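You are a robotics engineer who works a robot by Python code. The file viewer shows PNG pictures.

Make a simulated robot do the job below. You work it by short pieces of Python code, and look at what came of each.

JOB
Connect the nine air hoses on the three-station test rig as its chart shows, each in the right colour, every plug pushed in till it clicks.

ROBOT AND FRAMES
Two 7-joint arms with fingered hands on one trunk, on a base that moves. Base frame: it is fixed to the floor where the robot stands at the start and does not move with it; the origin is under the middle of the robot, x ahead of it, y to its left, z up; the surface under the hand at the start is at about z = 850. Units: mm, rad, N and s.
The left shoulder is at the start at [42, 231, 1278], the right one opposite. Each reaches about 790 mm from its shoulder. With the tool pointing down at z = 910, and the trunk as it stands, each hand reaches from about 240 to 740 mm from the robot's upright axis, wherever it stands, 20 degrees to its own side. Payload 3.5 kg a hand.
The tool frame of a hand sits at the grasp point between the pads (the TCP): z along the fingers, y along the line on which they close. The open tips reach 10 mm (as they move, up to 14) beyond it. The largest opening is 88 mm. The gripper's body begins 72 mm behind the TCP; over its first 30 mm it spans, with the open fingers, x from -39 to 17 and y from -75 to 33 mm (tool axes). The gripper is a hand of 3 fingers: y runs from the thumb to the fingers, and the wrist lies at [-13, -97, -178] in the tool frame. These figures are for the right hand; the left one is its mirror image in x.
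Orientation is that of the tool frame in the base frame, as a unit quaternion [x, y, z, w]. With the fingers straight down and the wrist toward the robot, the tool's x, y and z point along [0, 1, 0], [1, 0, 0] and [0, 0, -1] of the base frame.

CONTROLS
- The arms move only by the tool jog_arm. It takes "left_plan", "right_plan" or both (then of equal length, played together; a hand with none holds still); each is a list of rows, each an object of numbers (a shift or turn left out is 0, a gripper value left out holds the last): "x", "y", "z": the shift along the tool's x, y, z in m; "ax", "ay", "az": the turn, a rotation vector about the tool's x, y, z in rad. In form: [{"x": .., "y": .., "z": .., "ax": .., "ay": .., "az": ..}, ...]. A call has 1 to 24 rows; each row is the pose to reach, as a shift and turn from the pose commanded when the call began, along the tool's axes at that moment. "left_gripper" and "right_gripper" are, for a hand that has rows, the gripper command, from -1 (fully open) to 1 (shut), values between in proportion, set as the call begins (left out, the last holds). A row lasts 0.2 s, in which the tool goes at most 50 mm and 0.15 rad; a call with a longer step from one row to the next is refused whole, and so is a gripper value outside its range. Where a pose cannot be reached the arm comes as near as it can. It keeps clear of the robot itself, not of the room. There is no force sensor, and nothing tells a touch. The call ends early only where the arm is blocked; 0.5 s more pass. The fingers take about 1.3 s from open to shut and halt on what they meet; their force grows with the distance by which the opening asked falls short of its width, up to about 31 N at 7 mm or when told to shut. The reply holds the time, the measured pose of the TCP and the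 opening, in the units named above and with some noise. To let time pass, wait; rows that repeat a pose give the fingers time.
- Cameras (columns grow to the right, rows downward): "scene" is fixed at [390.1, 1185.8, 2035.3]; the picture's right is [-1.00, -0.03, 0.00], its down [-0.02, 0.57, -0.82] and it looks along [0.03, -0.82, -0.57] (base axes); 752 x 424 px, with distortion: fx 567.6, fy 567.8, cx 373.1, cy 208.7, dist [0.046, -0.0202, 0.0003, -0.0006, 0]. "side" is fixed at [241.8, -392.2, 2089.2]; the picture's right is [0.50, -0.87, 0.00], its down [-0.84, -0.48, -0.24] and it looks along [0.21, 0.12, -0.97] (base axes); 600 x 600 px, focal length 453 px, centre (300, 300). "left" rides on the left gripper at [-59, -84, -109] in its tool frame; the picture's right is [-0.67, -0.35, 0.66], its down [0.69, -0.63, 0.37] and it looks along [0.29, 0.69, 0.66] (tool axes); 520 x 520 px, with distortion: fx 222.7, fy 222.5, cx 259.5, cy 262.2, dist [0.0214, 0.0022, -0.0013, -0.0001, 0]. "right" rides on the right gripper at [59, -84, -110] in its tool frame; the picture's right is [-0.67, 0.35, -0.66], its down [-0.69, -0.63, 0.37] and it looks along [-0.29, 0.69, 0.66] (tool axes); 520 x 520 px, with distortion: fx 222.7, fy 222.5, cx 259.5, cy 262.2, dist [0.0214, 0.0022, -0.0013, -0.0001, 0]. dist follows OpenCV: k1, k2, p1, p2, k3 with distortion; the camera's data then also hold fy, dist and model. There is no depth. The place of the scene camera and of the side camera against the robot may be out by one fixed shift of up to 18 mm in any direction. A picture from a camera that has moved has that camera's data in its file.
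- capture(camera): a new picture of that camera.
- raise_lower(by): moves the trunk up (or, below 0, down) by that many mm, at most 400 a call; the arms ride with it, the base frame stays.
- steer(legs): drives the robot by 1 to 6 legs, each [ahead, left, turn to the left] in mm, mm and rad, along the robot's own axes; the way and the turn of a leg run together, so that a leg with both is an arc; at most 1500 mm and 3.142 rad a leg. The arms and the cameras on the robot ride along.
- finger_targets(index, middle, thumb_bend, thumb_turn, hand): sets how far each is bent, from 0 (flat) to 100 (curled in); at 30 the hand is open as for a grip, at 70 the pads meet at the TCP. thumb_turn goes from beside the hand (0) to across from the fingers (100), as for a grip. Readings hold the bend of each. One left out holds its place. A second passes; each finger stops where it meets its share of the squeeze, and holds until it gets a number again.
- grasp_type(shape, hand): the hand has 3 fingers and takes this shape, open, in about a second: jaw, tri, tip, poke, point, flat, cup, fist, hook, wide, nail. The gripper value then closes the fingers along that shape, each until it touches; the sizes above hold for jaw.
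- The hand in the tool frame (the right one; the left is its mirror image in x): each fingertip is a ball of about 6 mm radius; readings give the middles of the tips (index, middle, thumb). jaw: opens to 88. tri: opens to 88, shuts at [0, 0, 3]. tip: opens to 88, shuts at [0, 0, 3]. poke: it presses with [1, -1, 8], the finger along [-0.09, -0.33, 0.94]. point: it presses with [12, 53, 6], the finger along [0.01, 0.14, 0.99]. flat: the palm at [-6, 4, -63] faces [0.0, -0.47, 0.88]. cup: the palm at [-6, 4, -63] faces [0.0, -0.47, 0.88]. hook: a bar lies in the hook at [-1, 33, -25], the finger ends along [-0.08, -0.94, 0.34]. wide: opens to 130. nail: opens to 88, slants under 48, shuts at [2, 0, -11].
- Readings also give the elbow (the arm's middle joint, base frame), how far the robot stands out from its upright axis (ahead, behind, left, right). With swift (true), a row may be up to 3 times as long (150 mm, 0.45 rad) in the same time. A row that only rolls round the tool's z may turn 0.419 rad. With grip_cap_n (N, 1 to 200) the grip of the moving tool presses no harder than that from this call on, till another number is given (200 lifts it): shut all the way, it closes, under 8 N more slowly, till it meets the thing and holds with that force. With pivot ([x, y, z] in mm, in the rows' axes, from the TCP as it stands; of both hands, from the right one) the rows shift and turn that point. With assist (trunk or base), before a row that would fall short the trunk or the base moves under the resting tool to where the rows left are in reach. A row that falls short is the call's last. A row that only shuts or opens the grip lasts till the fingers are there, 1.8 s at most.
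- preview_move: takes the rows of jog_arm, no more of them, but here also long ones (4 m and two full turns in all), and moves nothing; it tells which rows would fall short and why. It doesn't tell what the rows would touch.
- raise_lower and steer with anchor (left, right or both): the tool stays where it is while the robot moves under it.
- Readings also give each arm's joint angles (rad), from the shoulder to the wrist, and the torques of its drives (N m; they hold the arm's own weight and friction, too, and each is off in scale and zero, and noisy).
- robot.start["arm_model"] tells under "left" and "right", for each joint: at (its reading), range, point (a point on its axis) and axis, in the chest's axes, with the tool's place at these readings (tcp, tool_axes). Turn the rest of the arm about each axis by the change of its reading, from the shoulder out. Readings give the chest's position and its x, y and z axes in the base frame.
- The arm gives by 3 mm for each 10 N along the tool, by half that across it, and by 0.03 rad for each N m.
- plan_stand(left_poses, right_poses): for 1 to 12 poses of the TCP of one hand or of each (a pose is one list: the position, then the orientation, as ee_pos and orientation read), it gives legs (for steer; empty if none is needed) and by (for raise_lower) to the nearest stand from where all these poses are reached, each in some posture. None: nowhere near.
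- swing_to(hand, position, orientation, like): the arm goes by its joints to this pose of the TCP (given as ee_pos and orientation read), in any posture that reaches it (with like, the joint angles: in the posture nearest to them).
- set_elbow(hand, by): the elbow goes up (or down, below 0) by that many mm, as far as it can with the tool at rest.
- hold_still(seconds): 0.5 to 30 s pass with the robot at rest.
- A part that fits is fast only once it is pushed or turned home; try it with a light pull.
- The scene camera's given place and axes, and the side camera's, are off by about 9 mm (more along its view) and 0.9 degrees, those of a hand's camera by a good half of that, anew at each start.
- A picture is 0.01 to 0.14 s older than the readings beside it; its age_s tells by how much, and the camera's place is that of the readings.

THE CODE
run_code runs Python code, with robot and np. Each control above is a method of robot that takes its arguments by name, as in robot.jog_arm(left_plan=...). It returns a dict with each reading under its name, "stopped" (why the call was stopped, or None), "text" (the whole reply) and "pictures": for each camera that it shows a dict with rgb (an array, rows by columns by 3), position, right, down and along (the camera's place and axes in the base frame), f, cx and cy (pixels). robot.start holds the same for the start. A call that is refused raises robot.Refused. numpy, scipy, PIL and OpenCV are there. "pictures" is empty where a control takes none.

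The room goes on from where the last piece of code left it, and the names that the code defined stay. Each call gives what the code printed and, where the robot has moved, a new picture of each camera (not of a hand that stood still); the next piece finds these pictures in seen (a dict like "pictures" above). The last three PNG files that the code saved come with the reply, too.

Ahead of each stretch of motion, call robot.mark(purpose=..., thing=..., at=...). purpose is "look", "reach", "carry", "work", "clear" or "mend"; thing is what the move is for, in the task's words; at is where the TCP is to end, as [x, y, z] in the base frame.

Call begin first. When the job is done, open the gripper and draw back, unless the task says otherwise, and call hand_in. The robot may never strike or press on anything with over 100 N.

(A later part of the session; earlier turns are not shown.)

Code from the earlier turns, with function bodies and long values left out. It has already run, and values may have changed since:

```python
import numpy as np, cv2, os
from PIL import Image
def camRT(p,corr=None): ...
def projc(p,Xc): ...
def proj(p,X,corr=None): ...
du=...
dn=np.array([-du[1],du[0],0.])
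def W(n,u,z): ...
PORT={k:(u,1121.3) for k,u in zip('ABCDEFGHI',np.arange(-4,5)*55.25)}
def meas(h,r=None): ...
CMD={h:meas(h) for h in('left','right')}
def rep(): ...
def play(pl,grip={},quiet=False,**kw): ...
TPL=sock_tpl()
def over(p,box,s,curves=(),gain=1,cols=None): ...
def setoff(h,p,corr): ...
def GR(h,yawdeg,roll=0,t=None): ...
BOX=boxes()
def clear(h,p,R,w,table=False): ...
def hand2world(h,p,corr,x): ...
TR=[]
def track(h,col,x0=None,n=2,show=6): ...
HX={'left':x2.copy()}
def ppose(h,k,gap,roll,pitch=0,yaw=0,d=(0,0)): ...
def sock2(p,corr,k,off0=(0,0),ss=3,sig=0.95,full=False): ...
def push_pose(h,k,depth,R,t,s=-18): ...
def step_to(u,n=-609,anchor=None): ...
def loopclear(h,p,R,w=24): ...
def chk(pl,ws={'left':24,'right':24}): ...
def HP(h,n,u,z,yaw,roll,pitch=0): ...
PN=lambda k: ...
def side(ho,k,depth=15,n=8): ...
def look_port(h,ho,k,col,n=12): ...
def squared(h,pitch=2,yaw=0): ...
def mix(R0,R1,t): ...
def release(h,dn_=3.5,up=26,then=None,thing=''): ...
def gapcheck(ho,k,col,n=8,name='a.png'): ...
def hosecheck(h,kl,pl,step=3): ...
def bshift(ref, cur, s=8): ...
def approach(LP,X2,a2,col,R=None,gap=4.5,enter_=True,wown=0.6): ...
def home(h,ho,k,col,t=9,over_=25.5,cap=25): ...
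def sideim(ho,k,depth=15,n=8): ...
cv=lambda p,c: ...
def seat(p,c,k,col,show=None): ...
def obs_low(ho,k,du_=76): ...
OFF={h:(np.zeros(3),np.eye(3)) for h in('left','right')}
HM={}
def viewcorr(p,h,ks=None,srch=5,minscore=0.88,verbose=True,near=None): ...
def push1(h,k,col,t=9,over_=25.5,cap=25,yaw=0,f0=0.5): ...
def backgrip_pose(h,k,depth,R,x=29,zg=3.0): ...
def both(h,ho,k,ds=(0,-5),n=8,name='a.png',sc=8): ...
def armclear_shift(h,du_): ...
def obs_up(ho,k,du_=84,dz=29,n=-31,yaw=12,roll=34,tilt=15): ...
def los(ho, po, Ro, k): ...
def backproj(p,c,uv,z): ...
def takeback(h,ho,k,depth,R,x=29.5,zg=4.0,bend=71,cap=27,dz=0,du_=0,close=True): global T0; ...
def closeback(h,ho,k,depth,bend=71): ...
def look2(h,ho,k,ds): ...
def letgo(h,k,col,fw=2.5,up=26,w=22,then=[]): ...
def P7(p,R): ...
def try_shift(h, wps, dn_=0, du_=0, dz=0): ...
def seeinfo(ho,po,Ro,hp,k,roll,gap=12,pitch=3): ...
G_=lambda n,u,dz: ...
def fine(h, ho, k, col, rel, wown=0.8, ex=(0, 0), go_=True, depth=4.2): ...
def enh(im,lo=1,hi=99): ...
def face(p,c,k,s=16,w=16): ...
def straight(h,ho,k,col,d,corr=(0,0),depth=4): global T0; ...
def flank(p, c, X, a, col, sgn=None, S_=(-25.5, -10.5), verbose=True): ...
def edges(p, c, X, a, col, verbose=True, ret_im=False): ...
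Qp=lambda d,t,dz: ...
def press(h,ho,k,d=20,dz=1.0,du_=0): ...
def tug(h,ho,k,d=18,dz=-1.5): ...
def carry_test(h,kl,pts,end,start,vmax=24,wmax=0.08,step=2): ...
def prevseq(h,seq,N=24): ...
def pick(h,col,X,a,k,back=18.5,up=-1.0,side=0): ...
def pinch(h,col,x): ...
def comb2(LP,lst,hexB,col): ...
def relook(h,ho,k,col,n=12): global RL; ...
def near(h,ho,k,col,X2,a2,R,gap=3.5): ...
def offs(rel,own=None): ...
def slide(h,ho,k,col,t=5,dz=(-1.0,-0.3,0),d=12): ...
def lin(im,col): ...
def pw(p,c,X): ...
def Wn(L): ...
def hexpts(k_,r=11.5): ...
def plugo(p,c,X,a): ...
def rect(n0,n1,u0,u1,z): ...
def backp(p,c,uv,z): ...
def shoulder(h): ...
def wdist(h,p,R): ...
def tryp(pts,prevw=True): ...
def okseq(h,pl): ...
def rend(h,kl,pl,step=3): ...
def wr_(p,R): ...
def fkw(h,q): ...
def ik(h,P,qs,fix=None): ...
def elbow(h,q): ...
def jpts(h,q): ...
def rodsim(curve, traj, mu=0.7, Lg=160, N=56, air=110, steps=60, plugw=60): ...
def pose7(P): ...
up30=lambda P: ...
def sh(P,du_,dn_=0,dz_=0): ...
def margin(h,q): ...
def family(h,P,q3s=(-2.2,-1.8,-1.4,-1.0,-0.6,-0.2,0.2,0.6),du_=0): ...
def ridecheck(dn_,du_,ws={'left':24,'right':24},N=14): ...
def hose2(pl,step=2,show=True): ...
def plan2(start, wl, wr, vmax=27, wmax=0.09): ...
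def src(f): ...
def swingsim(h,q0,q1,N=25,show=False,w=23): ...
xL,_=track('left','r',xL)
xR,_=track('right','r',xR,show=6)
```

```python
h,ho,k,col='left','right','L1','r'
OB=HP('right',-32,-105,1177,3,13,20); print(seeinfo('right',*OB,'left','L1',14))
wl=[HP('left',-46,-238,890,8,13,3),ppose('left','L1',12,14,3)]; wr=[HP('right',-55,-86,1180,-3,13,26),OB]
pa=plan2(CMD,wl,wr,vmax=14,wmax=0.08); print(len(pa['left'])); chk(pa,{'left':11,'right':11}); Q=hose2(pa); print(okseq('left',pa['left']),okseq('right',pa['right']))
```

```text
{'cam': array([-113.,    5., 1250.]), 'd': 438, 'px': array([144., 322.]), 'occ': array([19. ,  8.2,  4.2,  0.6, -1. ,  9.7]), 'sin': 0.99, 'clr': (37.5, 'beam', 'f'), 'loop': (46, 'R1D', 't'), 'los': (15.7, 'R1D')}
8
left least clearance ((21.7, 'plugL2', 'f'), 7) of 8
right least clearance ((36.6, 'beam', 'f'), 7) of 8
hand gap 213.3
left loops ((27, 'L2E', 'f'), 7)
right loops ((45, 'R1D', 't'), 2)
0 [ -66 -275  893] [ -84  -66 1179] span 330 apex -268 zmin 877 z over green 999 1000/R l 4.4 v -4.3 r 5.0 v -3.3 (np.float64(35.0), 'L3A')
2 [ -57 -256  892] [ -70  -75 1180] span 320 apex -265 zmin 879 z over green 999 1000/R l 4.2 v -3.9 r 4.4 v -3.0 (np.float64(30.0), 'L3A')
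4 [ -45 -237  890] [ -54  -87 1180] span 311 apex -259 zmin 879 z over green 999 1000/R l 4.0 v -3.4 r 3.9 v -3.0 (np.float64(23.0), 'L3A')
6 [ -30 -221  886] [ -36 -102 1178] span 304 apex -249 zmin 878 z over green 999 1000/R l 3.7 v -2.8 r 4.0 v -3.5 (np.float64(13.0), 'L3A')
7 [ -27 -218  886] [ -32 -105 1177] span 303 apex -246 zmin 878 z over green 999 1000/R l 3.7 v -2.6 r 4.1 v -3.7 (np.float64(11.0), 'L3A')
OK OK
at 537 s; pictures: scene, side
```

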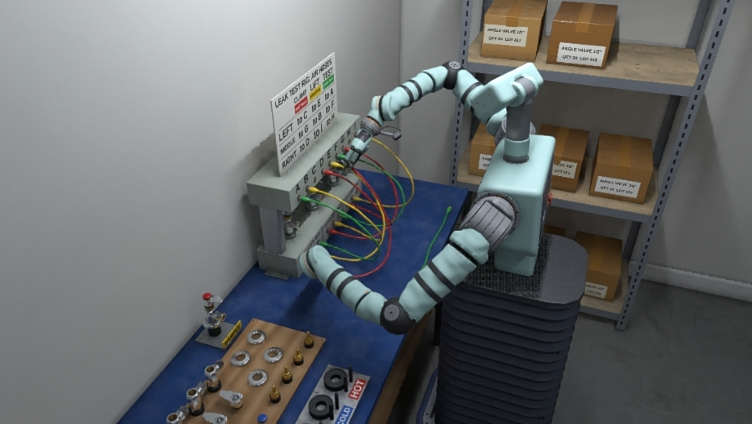

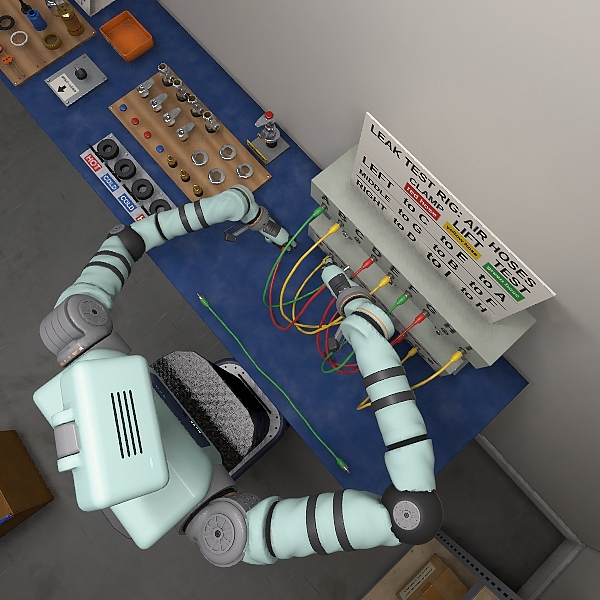

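```python
robot.mark(purpose='carry',thing='red hose plug to port '+PN(k),at=[float(v) for v in pa['left'][-1][0]])
play(pa)
LP=look_port(h,ho,k,col,n=18)
```

```text
left nuz [ -46.9 -219.4  886.4] err [ 0.3 -0.4  0.5] rot(mrad) [ 1. -2.  3.] w 10.9 q [0.908, 0.501, -0.471, 0.887, 2.131, -1.639, -0.976] elbow [-323. -409. 1066.]
right nuz [ -52.2 -107.4 1171.2] err [-1.9 -2.1 -0.8] rot(mrad) [4. 6. 4.] w 9.0 q [1.714, 0.684, -1.264, 1.192, 2.595, -1.152, -0.716] elbow [-269.  228. 1293.]
clock 538.5 chest [-612.4  -75.3 1218.4]
no sockets
right sock {'C': 0.96, 'L1': 0.96} shift [-0.19 -1.28  0.61] [ 0.4   1.29 -1.09] res 0.3
left actual [ -48.63 -219.44  885.73] off [-1.35 -0.36 -0.14] [ 5.73 -1.52  4.14]
tip [ -13.35 -218.5   886.13] port [-218.   886.3] axis [-0.2  2.9]
left shoulder [20.27  0.27  0.01] pitch,yaw [-3.37 -1.45] +- [0.47 0.17] at s=-18 [2.31 0.73 1.07] rms 0.68
own-perp change at tip 0.91 e [-0.04  0.63  0.77] cross e [ 0.03  0.86 -0.52]
at 539 s; pictures: scene, right, left, side, a.png
```

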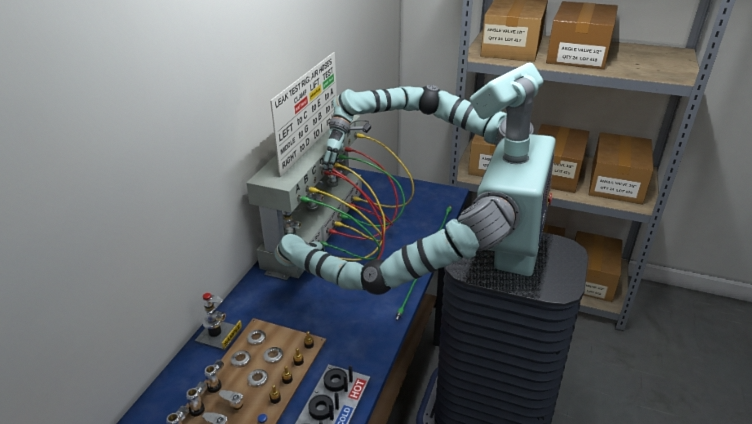

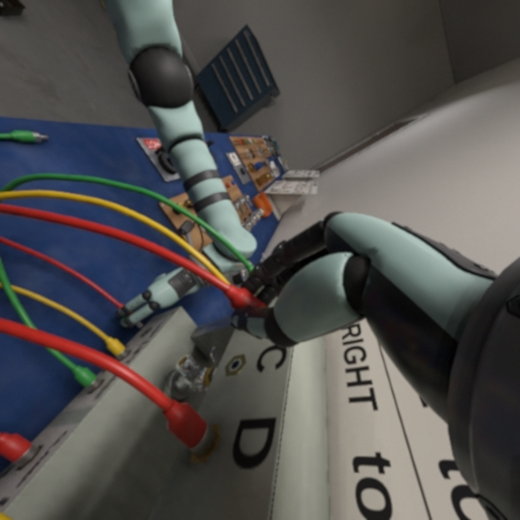

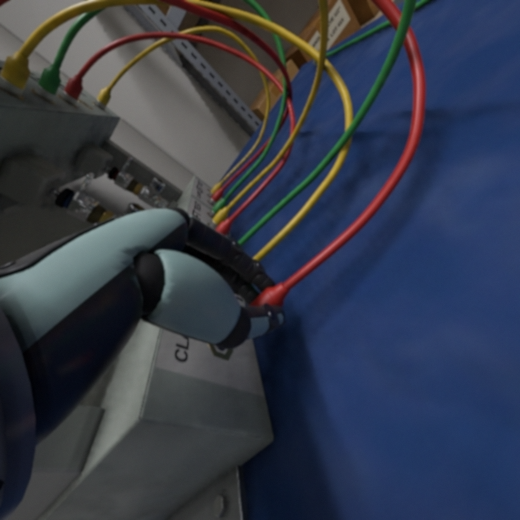

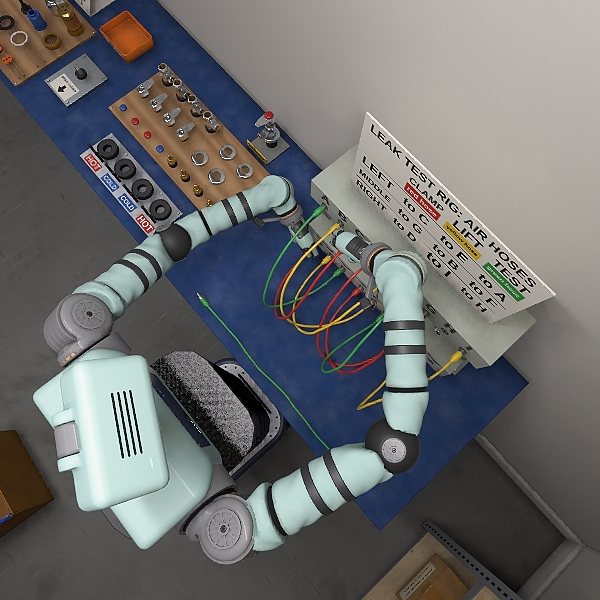

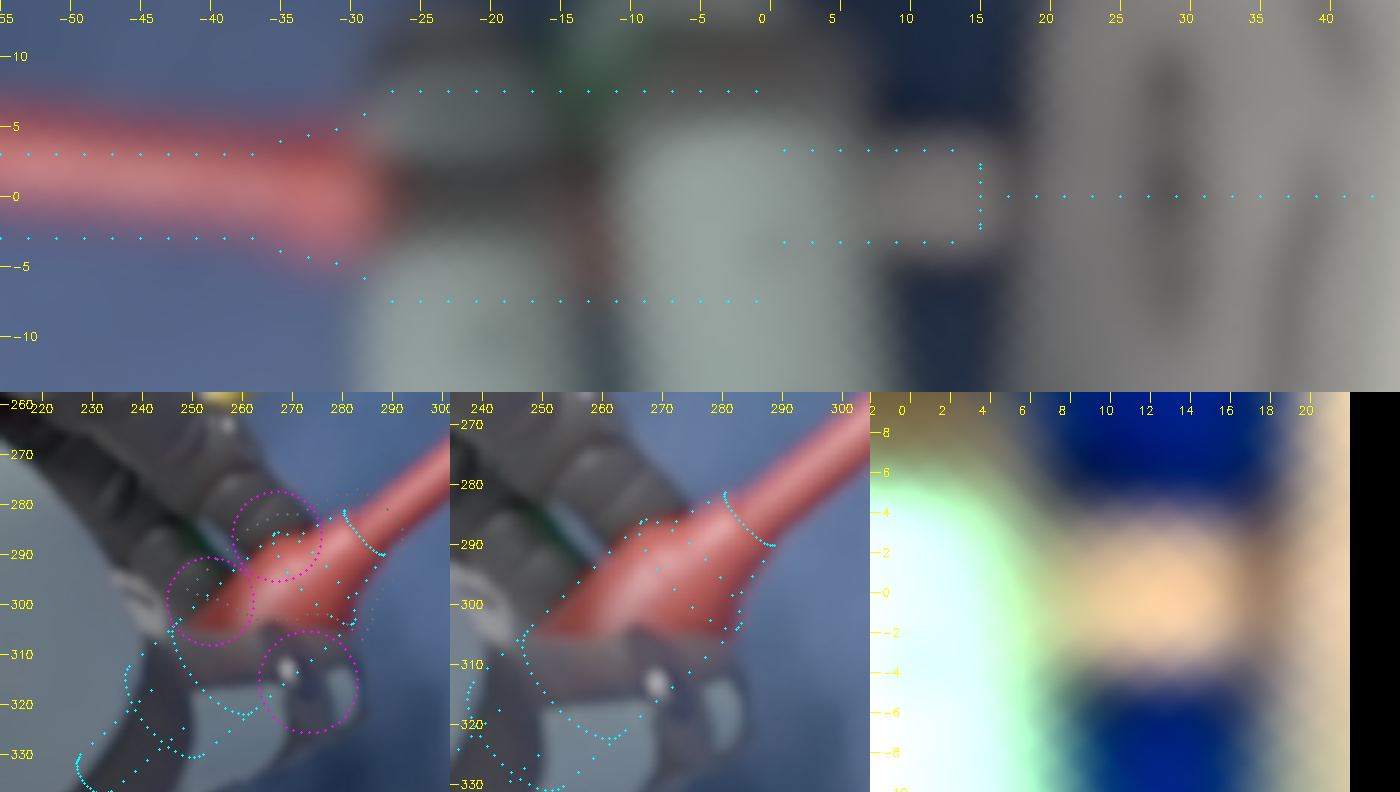

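```python
p=LP['S']['left']; c=LP['c']
f=sock2(p,c,'L1',(0,0)); print(f and {a:f[a] for a in('score','off','size')})
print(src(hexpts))
q=proj(p,W(0,*PORT['L1'])[None],c)[0].round().astype(int)
th_=np.linspace(0,2*np.pi,60); u0,z0=PORT['L1']
circ=W(0*th_,u0+3.6*np.cos(th_),z0+3.6*np.sin(th_))
im=over(p,(q[0]-30,q[1]-25,q[0]+30,q[1]+25),14,[proj(p,hexpts('L1'),c),proj(p,circ,c)],2.2,[(0,255,255),(255,255,0)])
Image.fromarray(im).save('b.png')
```

```text
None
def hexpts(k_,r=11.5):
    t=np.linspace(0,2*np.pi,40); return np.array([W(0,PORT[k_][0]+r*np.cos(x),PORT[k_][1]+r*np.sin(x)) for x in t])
at 539 s; pictures: b.png
```

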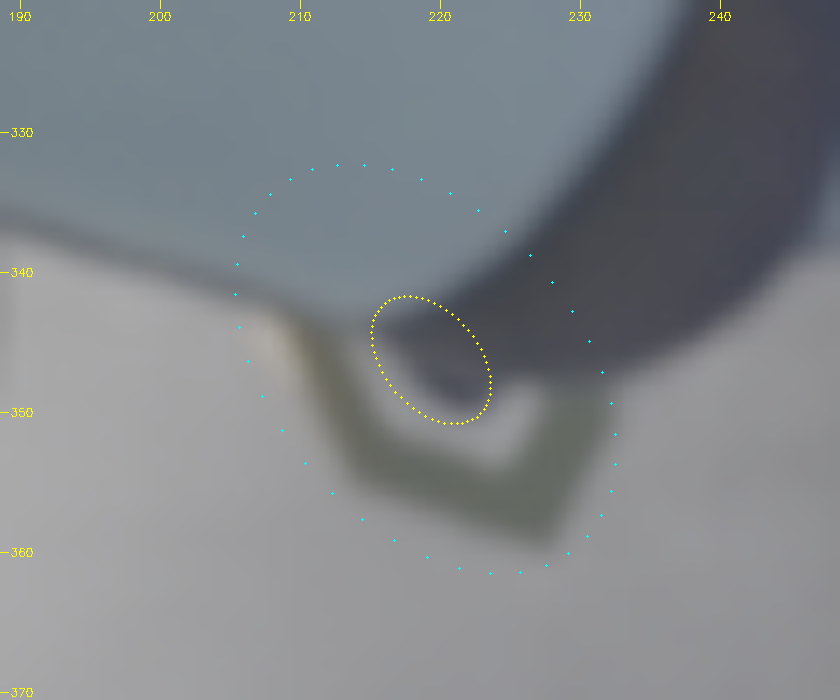

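```python
print(TPL.shape)
def halfsock(p,c,k,h,srch=4,s=4,show=None):
    u,z=PORT[k]; half=13.5+srch; g=np.arange(-half*s,half*s+1)/s; A,B=np.meshgrid(g,-g)
    X=W(0*A,u+A,z+B); R,t=camRT(p,c); Xc=(X-t)@R; uv=projc(p,Xc).astype(np.float32)
    rgb=cv2.remap(p['rgbf'].astype(np.float32),uv[...,0],uv[...,1],cv2.INTER_CUBIC); im=rgb.mean(2)
    hm=cv2.remap(cv2.dilate(HMK[h].astype(np.uint8),np.ones((3,3),np.uint8)),uv[...,0],uv[...,1],cv2.INTER_NEAREST)>0
    i=len(g)//2; J=np.stack([uv[i,i+2]-uv[i,i-2],uv[i+2,i]-uv[i-2,i]],1)/4
    Ci=np.linalg.inv(J.T@J); kk=np.arange(-16,17); KA,KB=np.meshgrid(kk,kk); P_=np.linalg.inv(Ci+0.3*np.eye(2))
    ker=np.exp(-0.5*(P_[0,0]*KA**2+2*P_[0,1]*KA*KB+P_[1,1]*KB**2)); ker/=ker.sum()
    T=cv2.filter2D(TPL,-1,ker.astype(np.float32),borderType=cv2.BORDER_REPLICATE); n=T.shape[0]; m=int(srch*s); M=np.zeros((2*m+1,2*m+1))
    for y in range(2*m+1):
        for x in range(2*m+1):
            ok=~hm[y:y+n,x:x+n]; M[y,x]=np.corrcoef(im[y:y+n,x:x+n][ok],T[ok])[0,1]
    y,x=np.unravel_index(M.argmax(),M.shape); dx=0.5*(M[y,x-1]-M[y,x+1])/(M[y,x-1]-2*M[y,x]+M[y,x+1]); dy=0.5*(M[y-1,x]-M[y+1,x])/(M[y-1,x]-2*M[y,x]+M[y+1,x])
    off=((x+dx)/s-srch,-((y+dy)/s-srch))
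    if show:
        Tm=np.zeros_like(im)+T[0,0]; Tm[y:y+n,x:x+n]=T; Tm=(Tm-Tm.min())/np.ptp(Tm)*200
        Image.fromarray(cv2.resize(np.hstack([np.clip(rgb*1.4*(1-0.5*hm[...,None]),0,255),np.repeat(Tm[...,None],3,2)]).astype(np.uint8),None,fx=4,fy=4)).save(show)
    return off,M.max(),(~hm).mean()
print(type(HM), HM.keys() if isinstance(HM,dict) else '')
# hand mask from this picture: everything above the thumb's lower outline
mk=np.zeros((520,520),np.uint8); cv2.fillPoly(mk,[np.array([[185,300],[185,337],[200,341.5],[213,345.5],[218,346],[225,348.5],[234,349.5],[243,345],[250,338],[250,300]]).round().astype(np.int32)],1); HMK={'left':mk>0}
print(halfsock(p,c,'L1','left',show='b.png'))
```

```text
(109, 109)
<class 'dict'> dict_keys(['left', 'right'])
((np.float64(1.140868197401466), np.float64(-0.8706342785062811)), np.float64(0.9583946039961705), np.float64(0.4507821538152004))
at 539 s; pictures: b.png
```

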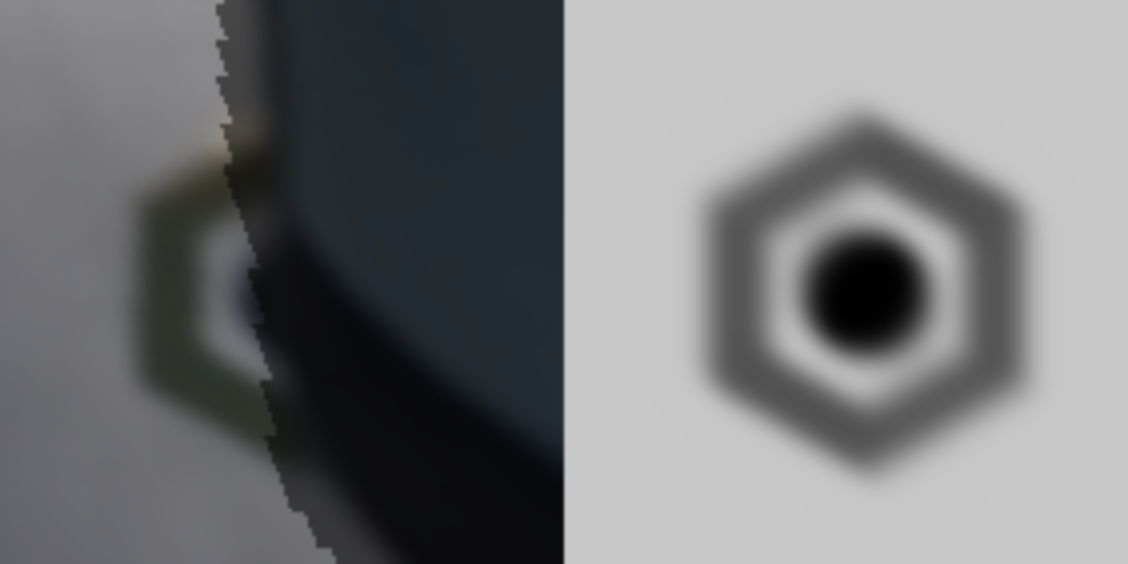

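```python
_viewcorr0=viewcorr; FBK={}
def viewcorr(p,h,**kw):
    c,o=_viewcorr0(p,h,**kw)
    if not o and h in FBK: c=c.copy(); c[:3]+=camRT(p)[0].T@FBK[h]
    return c,o
FBK['left']=1.4*dn
c,_=viewcorr(p,'left'); print(halfsock(p,c,'L1','left'))
LP['c']=c; setoff(h,p,c); LP['X'],LP['a']=hand2world(h,p,c,HX[h])
X2,a2=comb2(LP,[(-32,0.0),(11,-0.2)],0.2,col)
near(h,ho,k,col,X2,a2,squared(h,2.5,0))
```

```text
no sockets
((np.float64(-0.16621580187692198), np.float64(0.29614206690173495)), np.float64(0.9609915282693974), np.float64(0.4183894170313365))
left actual [ -47.23 -219.44  885.73] off [ 0.05 -0.36 -0.14] [ 5.73 -1.52  4.14]
socket predicted 0.68 seen 0.2
relief mid [-0.02  0.06  0.12  0.17  0.21] half [3.6 3.9 4.  4.2 4.5] flank [ 0.02  0.04  0.04  0.01  0.01  0.03  0.   -0.04 -0.08 -0.1  -0.08 -0.05  0.01  0.19  0.4 ] w [1.  1.  1.  1.  1.  1.  1.  1.  1.  1.  1.  1.  1.  0.9 0.7]
  flank only: slope 0.2 tip 0.15 | all: slope -0.2 at -20 0.03 tip -0.07 (toward fingers)
HX [20.32 -0.15  1.83] [-1.  -2.6] tip [ -11.89 -218.89  884.97] axis [-1.1  1.9]
[(7.3, 'base', 'f'), (22.4, 'plugL2', 'f'), (40.9, 'colL', 'w')]
no sockets
left actual [ -37.65 -218.58  885.92] off [ 1.22  0.3  -0.93] [-4.13 -1.66  6.85]
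left shoulder [20.29 -0.12 -0.88] pitch,yaw [-5.65 -2.64] +- [0.48 0.17] at s=-18 [2.39 0.71 0.89] rms 0.67
relief mid [-0.07  0.    0.07  0.13  0.2 ] half [3.7 3.9 4.1 4.3 4.5] flank [ 0.05  0.08  0.07  0.02  0.03  0.06  0.05 -0.   -0.07 -0.09 -0.05  0.    0.07  0.24  0.44] w [1.  1.  1.  1.  1.  1.  1.  1.  1.  1.  1.  1.  1.  1.  0.7]
  flank only: slope 0.4 tip 0.27 | all: slope 0.1 at -20 0.05 tip 0.11 (toward fingers)
model tip [  -2.28 -217.43  885.53] axis [-0.2  2.5] model cross 0.89 toward fingers: edges -0.1 colour fit 2.15 e_f [-0.03  0.62  0.78] e_cross [ 0.03  0.86 -0.51] ['C', 'L1']
at 540 s; pictures: scene, left, side, b.png, a.png
```

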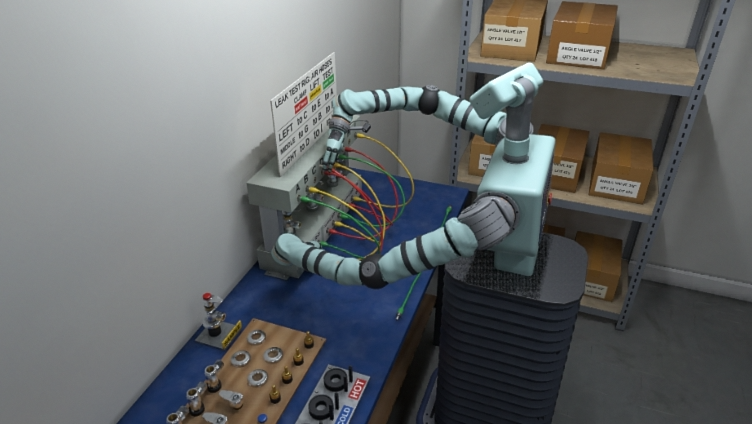

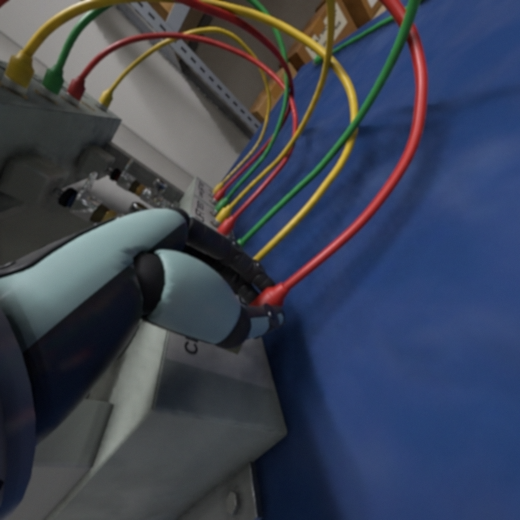

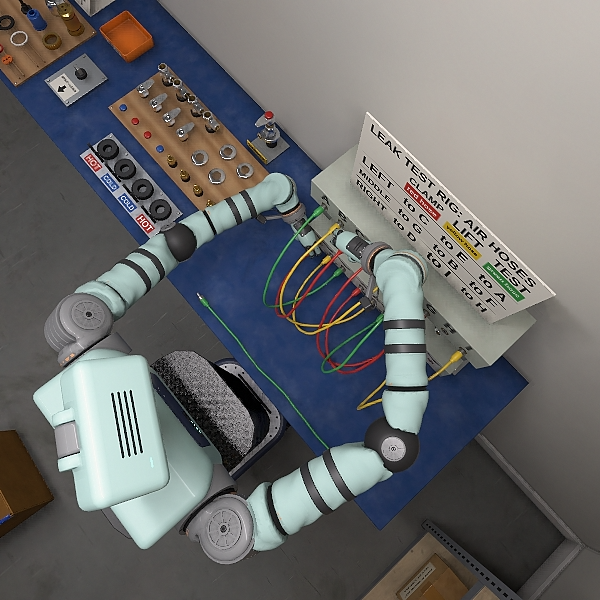

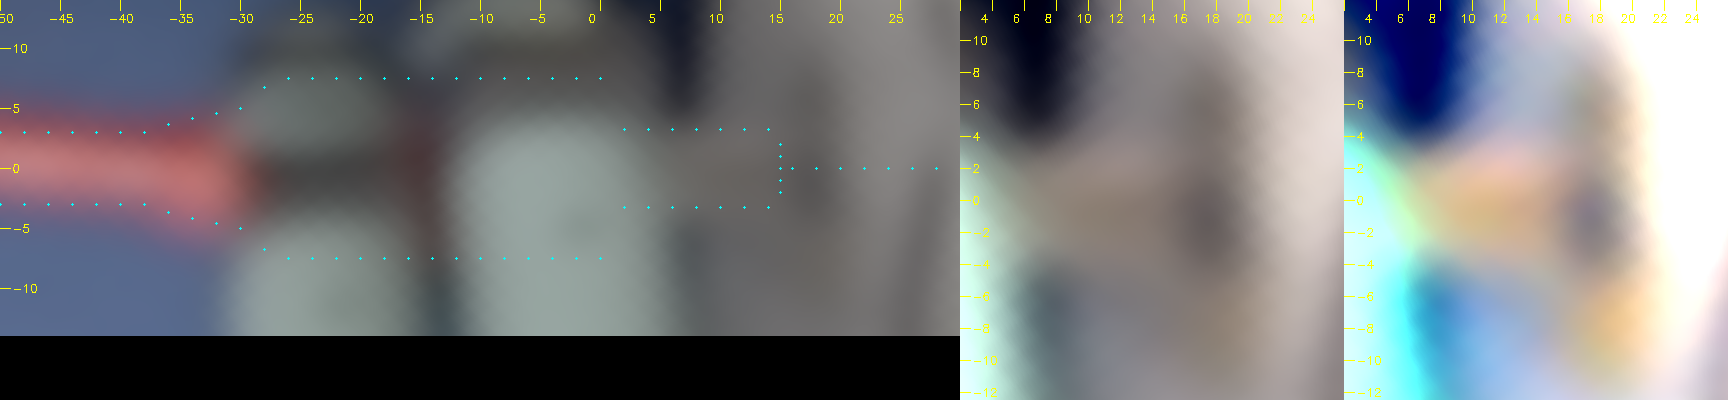

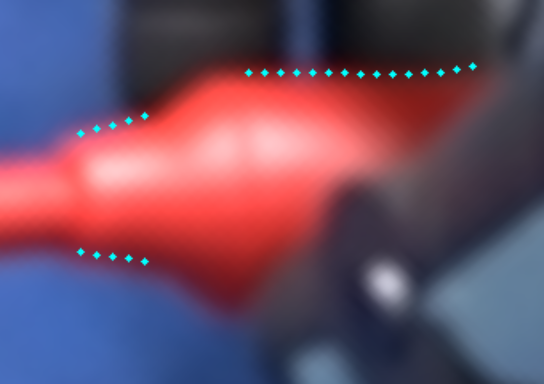

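```python
o=offs(0.8,0.2); print(o); TR.clear()
r=straight(h,ho,k,col,RL['gap']+4.4,-o*0.85)
```

```text
[ 0.74 -0.33]
no sockets
left shoulder [20.28 -0.13 -0.43] pitch,yaw [-4.52 -2.62] +- [0.48 0.17] at s=-18 [2.36 0.69 0.99] rms 0.69
hand pushes (n,u,z) [0.12 0.56 0.44] res [ 0.92 -0.12 -0.44 -0.21 -0.02 -0.04 -0.01]
TCP [ -33.1 -218.8  885.8] lag [-2.1  0.4 -0.4] depth 2.3 tip [-218.4  888.5] w 10.9 [[-4.3, 11.2, 2.9], [9.6, 11.4, 3.4], [0.4, -10.0, 1.6]]
at 541 s; pictures: scene, left, side, t.png, a.png
```

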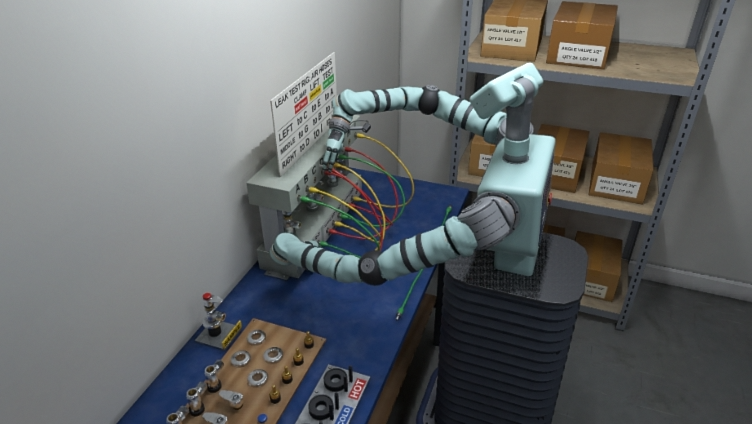

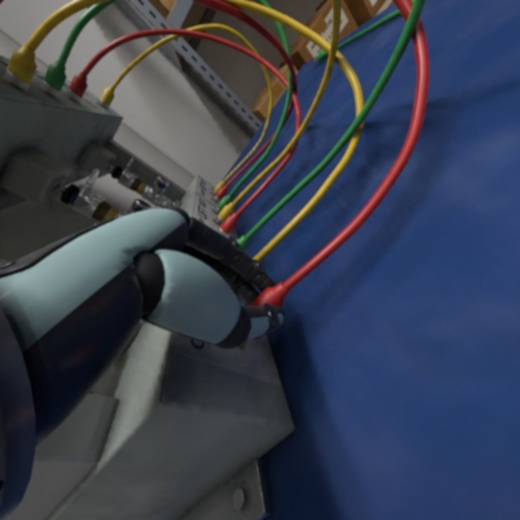

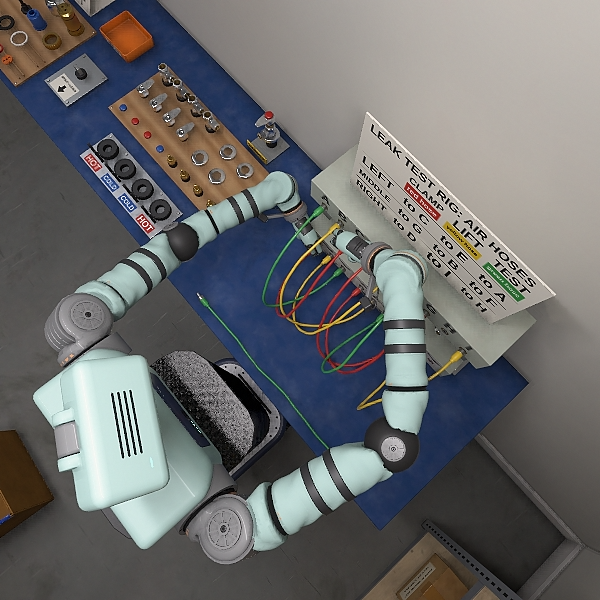

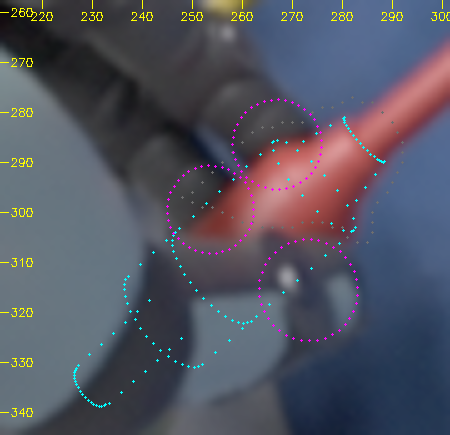

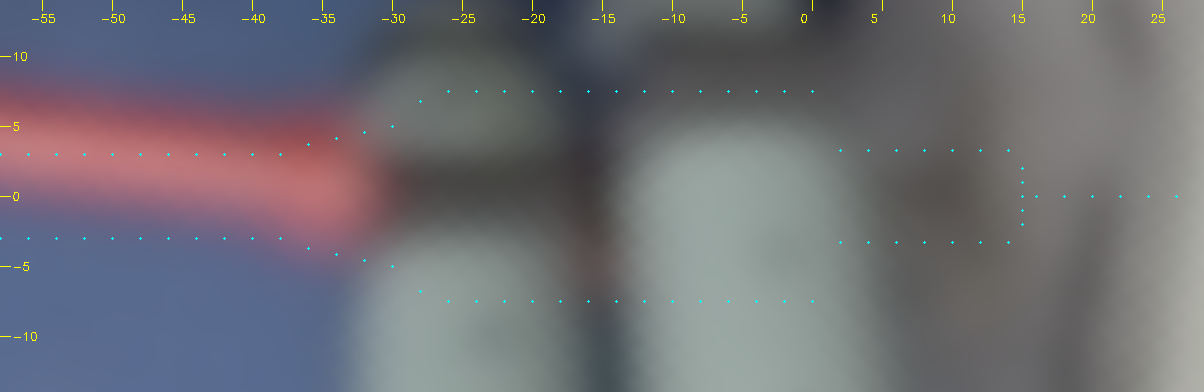

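```python
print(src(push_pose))
OFF[h]=(OFF[h][0]-1.0*dn,OFF[h][1])
d_=slide(h,ho,k,col,t=5,dz=(-0.5,0,0.3)); print(d_); side(ho,k,9)
```

```text
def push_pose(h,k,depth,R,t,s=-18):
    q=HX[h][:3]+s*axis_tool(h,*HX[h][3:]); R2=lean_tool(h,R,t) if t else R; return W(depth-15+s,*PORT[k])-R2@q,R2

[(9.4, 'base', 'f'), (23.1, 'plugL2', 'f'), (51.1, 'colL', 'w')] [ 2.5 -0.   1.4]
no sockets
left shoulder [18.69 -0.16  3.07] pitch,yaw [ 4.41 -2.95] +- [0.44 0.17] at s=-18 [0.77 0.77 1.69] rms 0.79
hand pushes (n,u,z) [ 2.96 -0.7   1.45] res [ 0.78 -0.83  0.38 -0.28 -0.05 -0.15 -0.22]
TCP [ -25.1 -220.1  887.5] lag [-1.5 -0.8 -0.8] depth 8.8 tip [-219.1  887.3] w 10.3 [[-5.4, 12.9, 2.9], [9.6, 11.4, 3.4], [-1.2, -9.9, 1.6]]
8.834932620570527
at 543 s; pictures: scene, left, side, t.png, a.png
```

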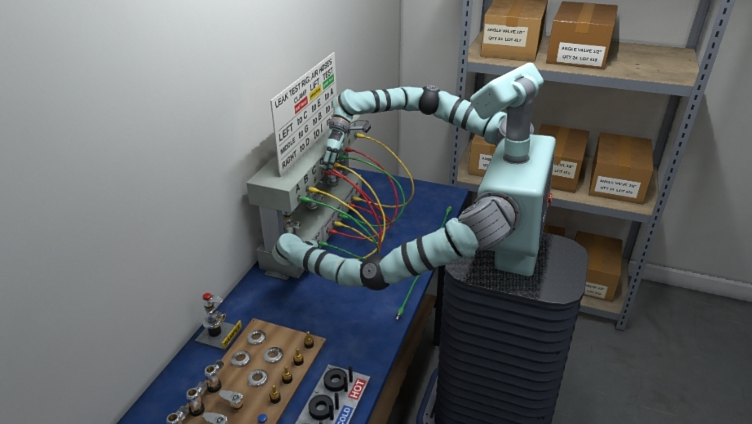

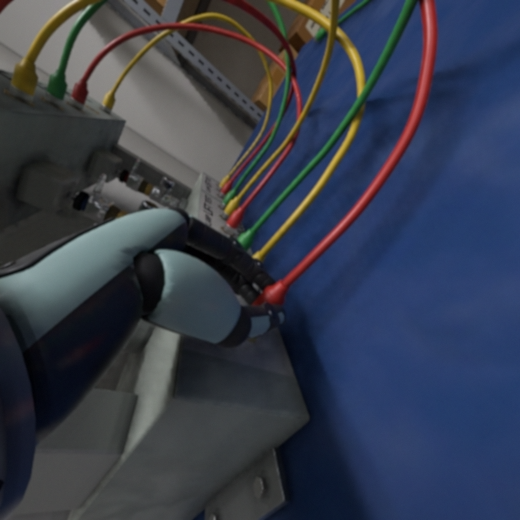

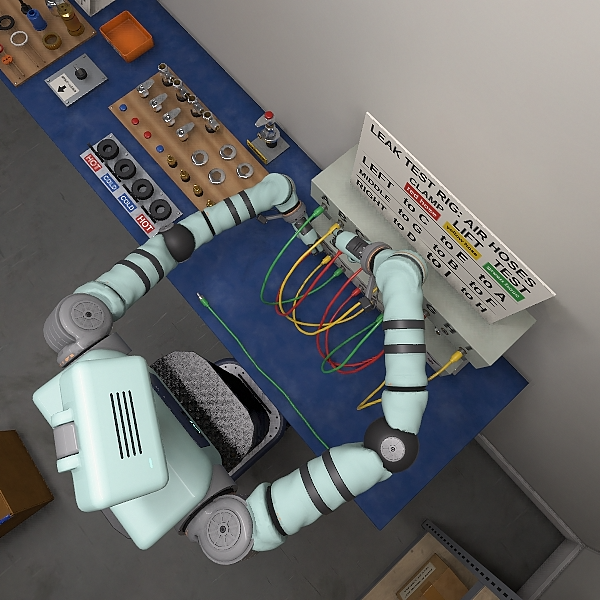

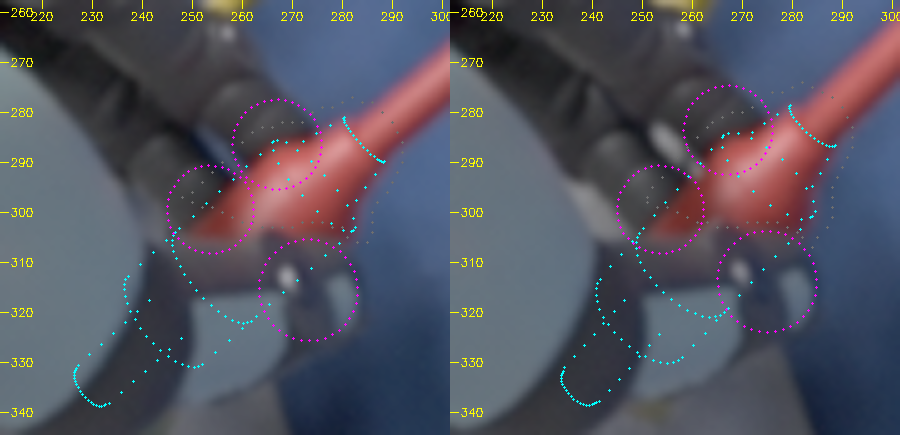

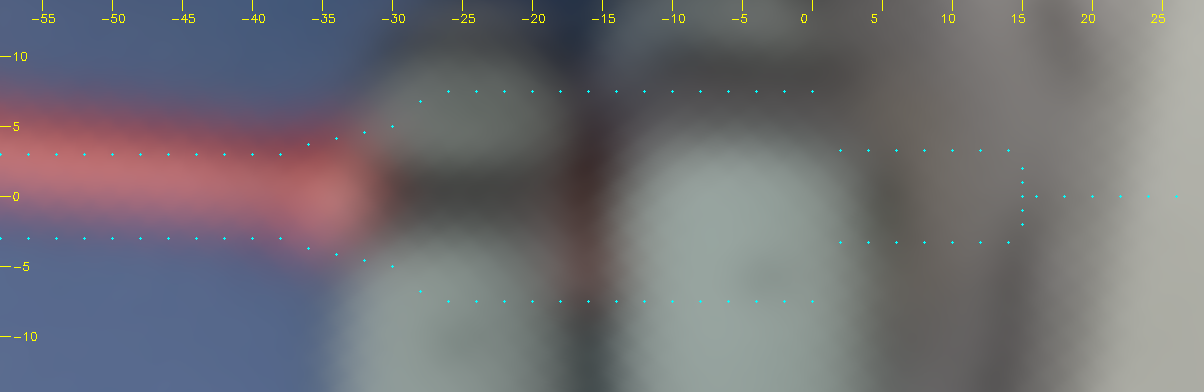

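```python
takeback(h,ho,k,8.4,GR(h,0,13,10),dz=0,x=30)
```

```text
shift [-13.5   0.8  -0.1] turn 4.7 [(10.1, 'base', 'f'), (16.9, 'plugL2', 'f'), (56.0, 'spout-170', 'p')]
no sockets
open at [ -36.4 -218.3  889.7] wanted [ -37.1 -218.4  888.1]
hand pushes (n,u,z) [1.19 1.06 0.21] res [-0.58  0.42 -0.07  0.23  0.03  0.07 -0.02]
[[-4.7, 8.5, 4.0], [8.6, 16.3, 3.9], [-1.3, -6.9, 3.9]] [66.0, 61.0, 70.0, 100.0] 545.0
no sockets
TCP [ -39.  -218.7  889.7] lag [-1.9 -0.3  1.5] pinch [ -41.3 -217.   885.5] port [-218.   886.3]
at 545 s; pictures: scene, left, side, b.png, a.png
```

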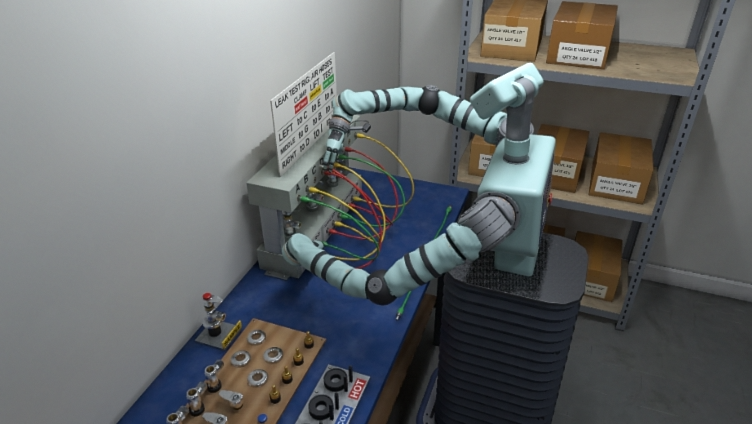

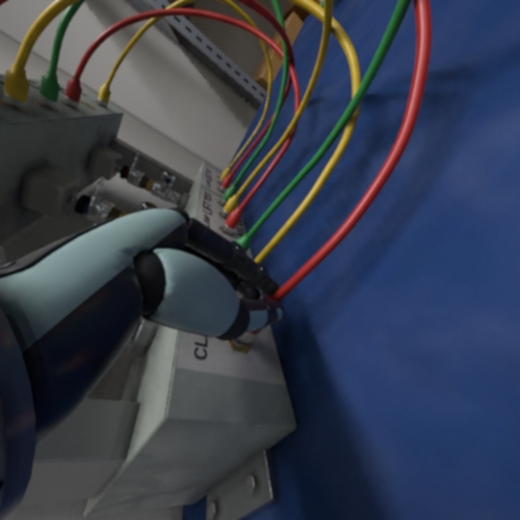

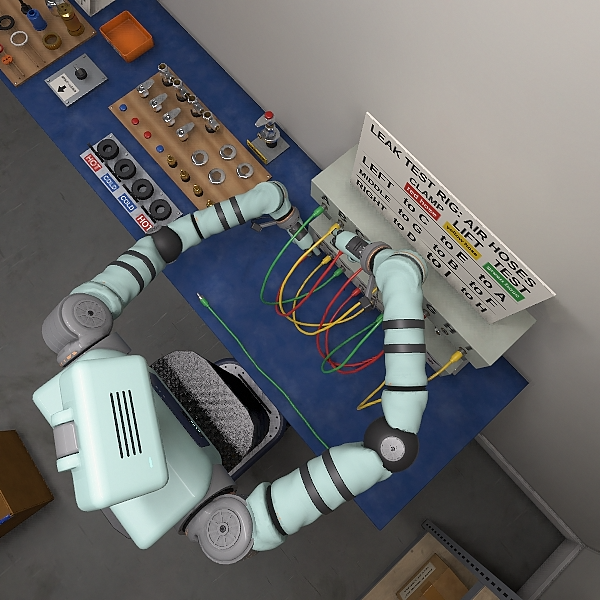

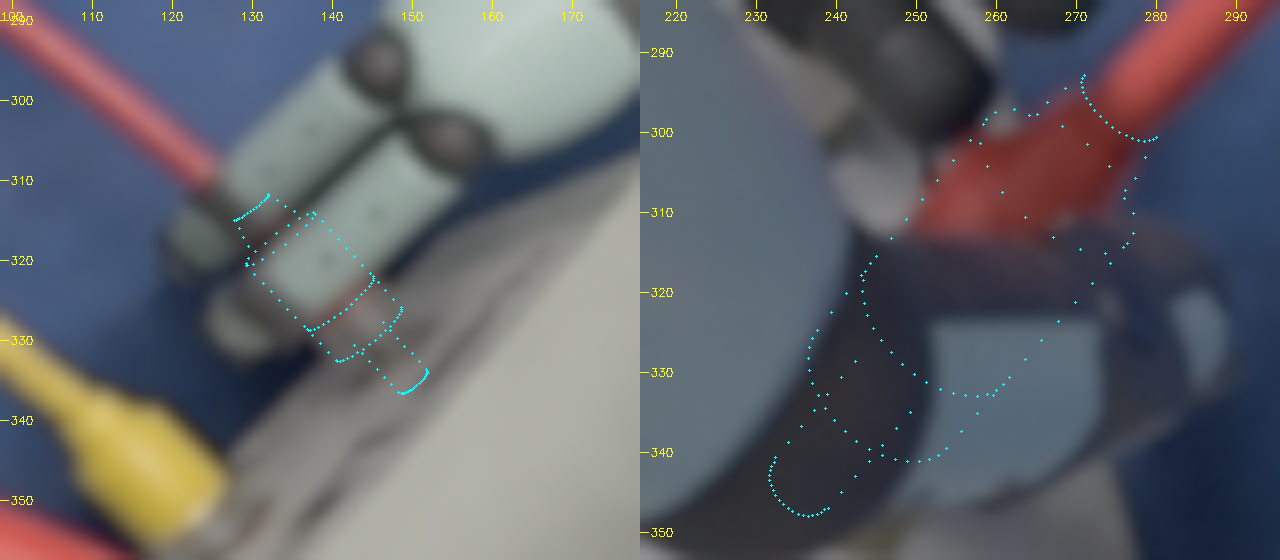

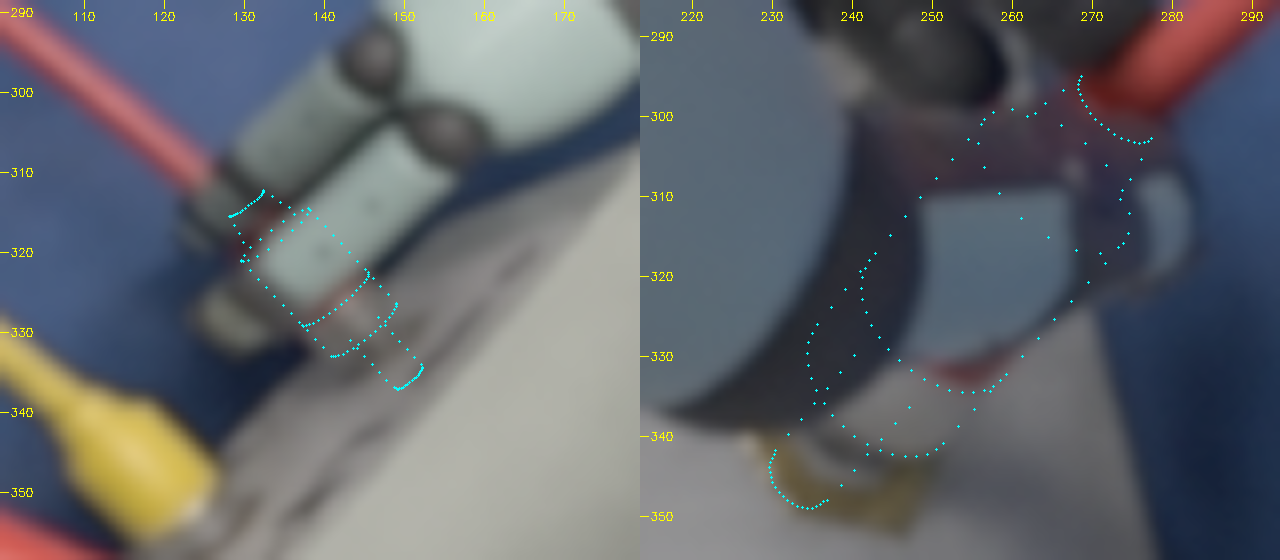

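```python
S,C=press(h,ho,k,d=20.5,dz=1.4,du_=-0.5)
```

```text
hand pushes (n,u,z) [21.44  1.36 -1.17] res [ 0.44 -1.28  0.68  1.   -0.21 -0.26 -0.53]
[[-5.7, 7.9, 4.6], [8.6, 16.3, 3.9], [-4.1, -8.8, 2.9]] [67.0, 61.0, 69.0, 100.0] 546.9
no sockets
TCP [ -24.3 -219.1  890. ] lag [-7.7 -0.2  0.5] pinch [ -28.5 -218.6  885.5] port [-218.   886.3]
at 547 s; pictures: scene, left, side, a.png
```

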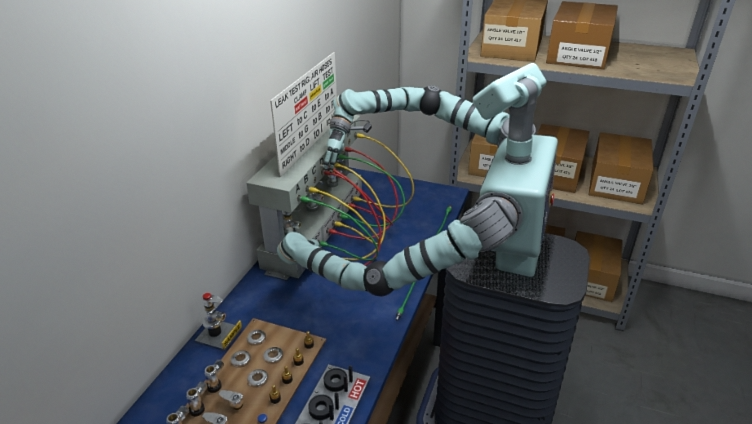

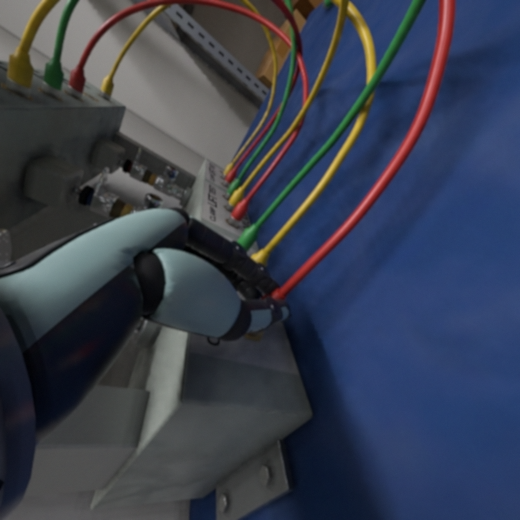

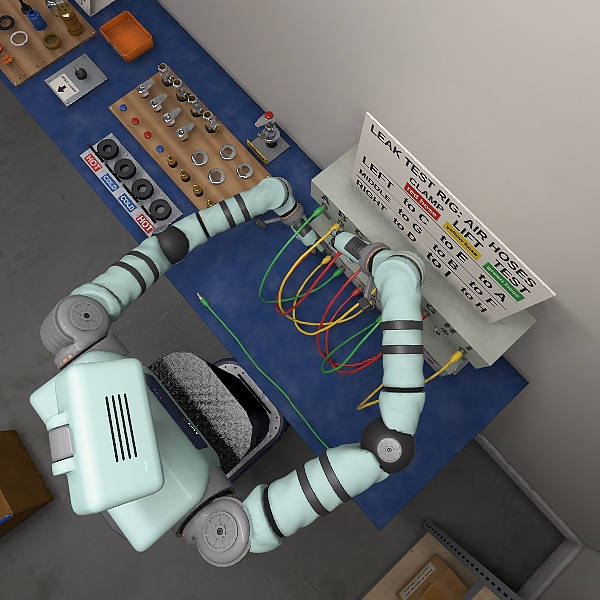

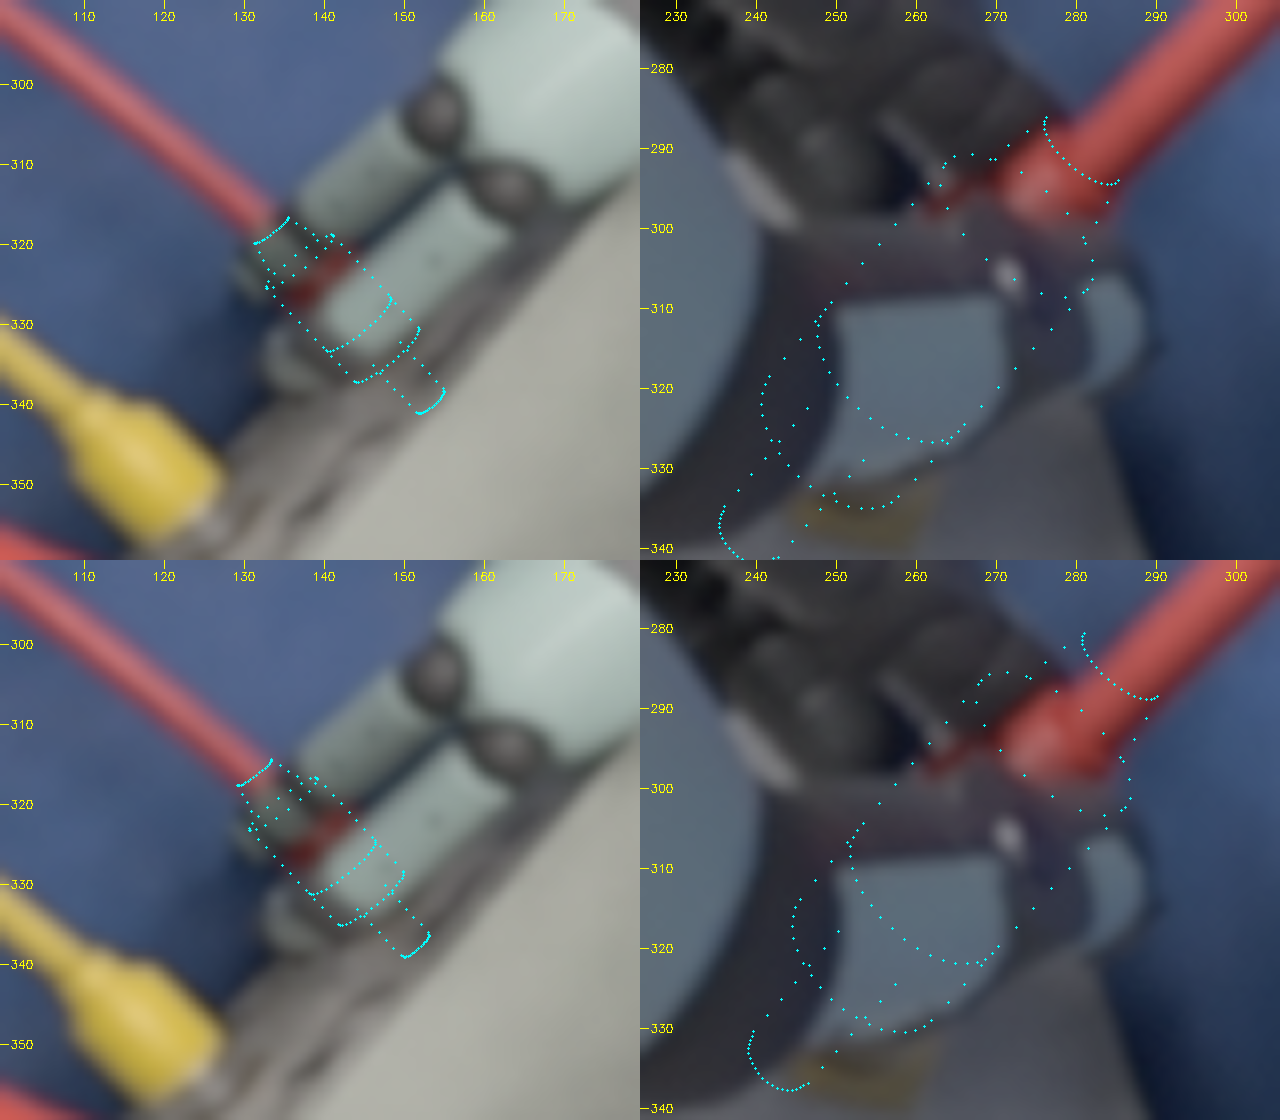

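```python
S,C=tug(h,ho,k,d=17.5,dz=-1.2)
```

```text
hand pushes (n,u,z) [-4.98  1.21 -1.29] res [-0.85  1.14 -0.57  0.93 -0.04  0.17  0.16]
[[-4.7, 7.1, 4.1], [8.5, 11.2, 2.6], [0.3, -8.9, 3.4]] [68.0, 66.0, 69.0, 100.0] 548.2
no sockets
TCP [ -31.6 -218.1  888.1] lag [ 2.5  0.8 -0.2] pinch [ -33.1 -218.1  883.9] port [-218.   886.3]
at 548 s; pictures: scene, right, left, side, a.png
```

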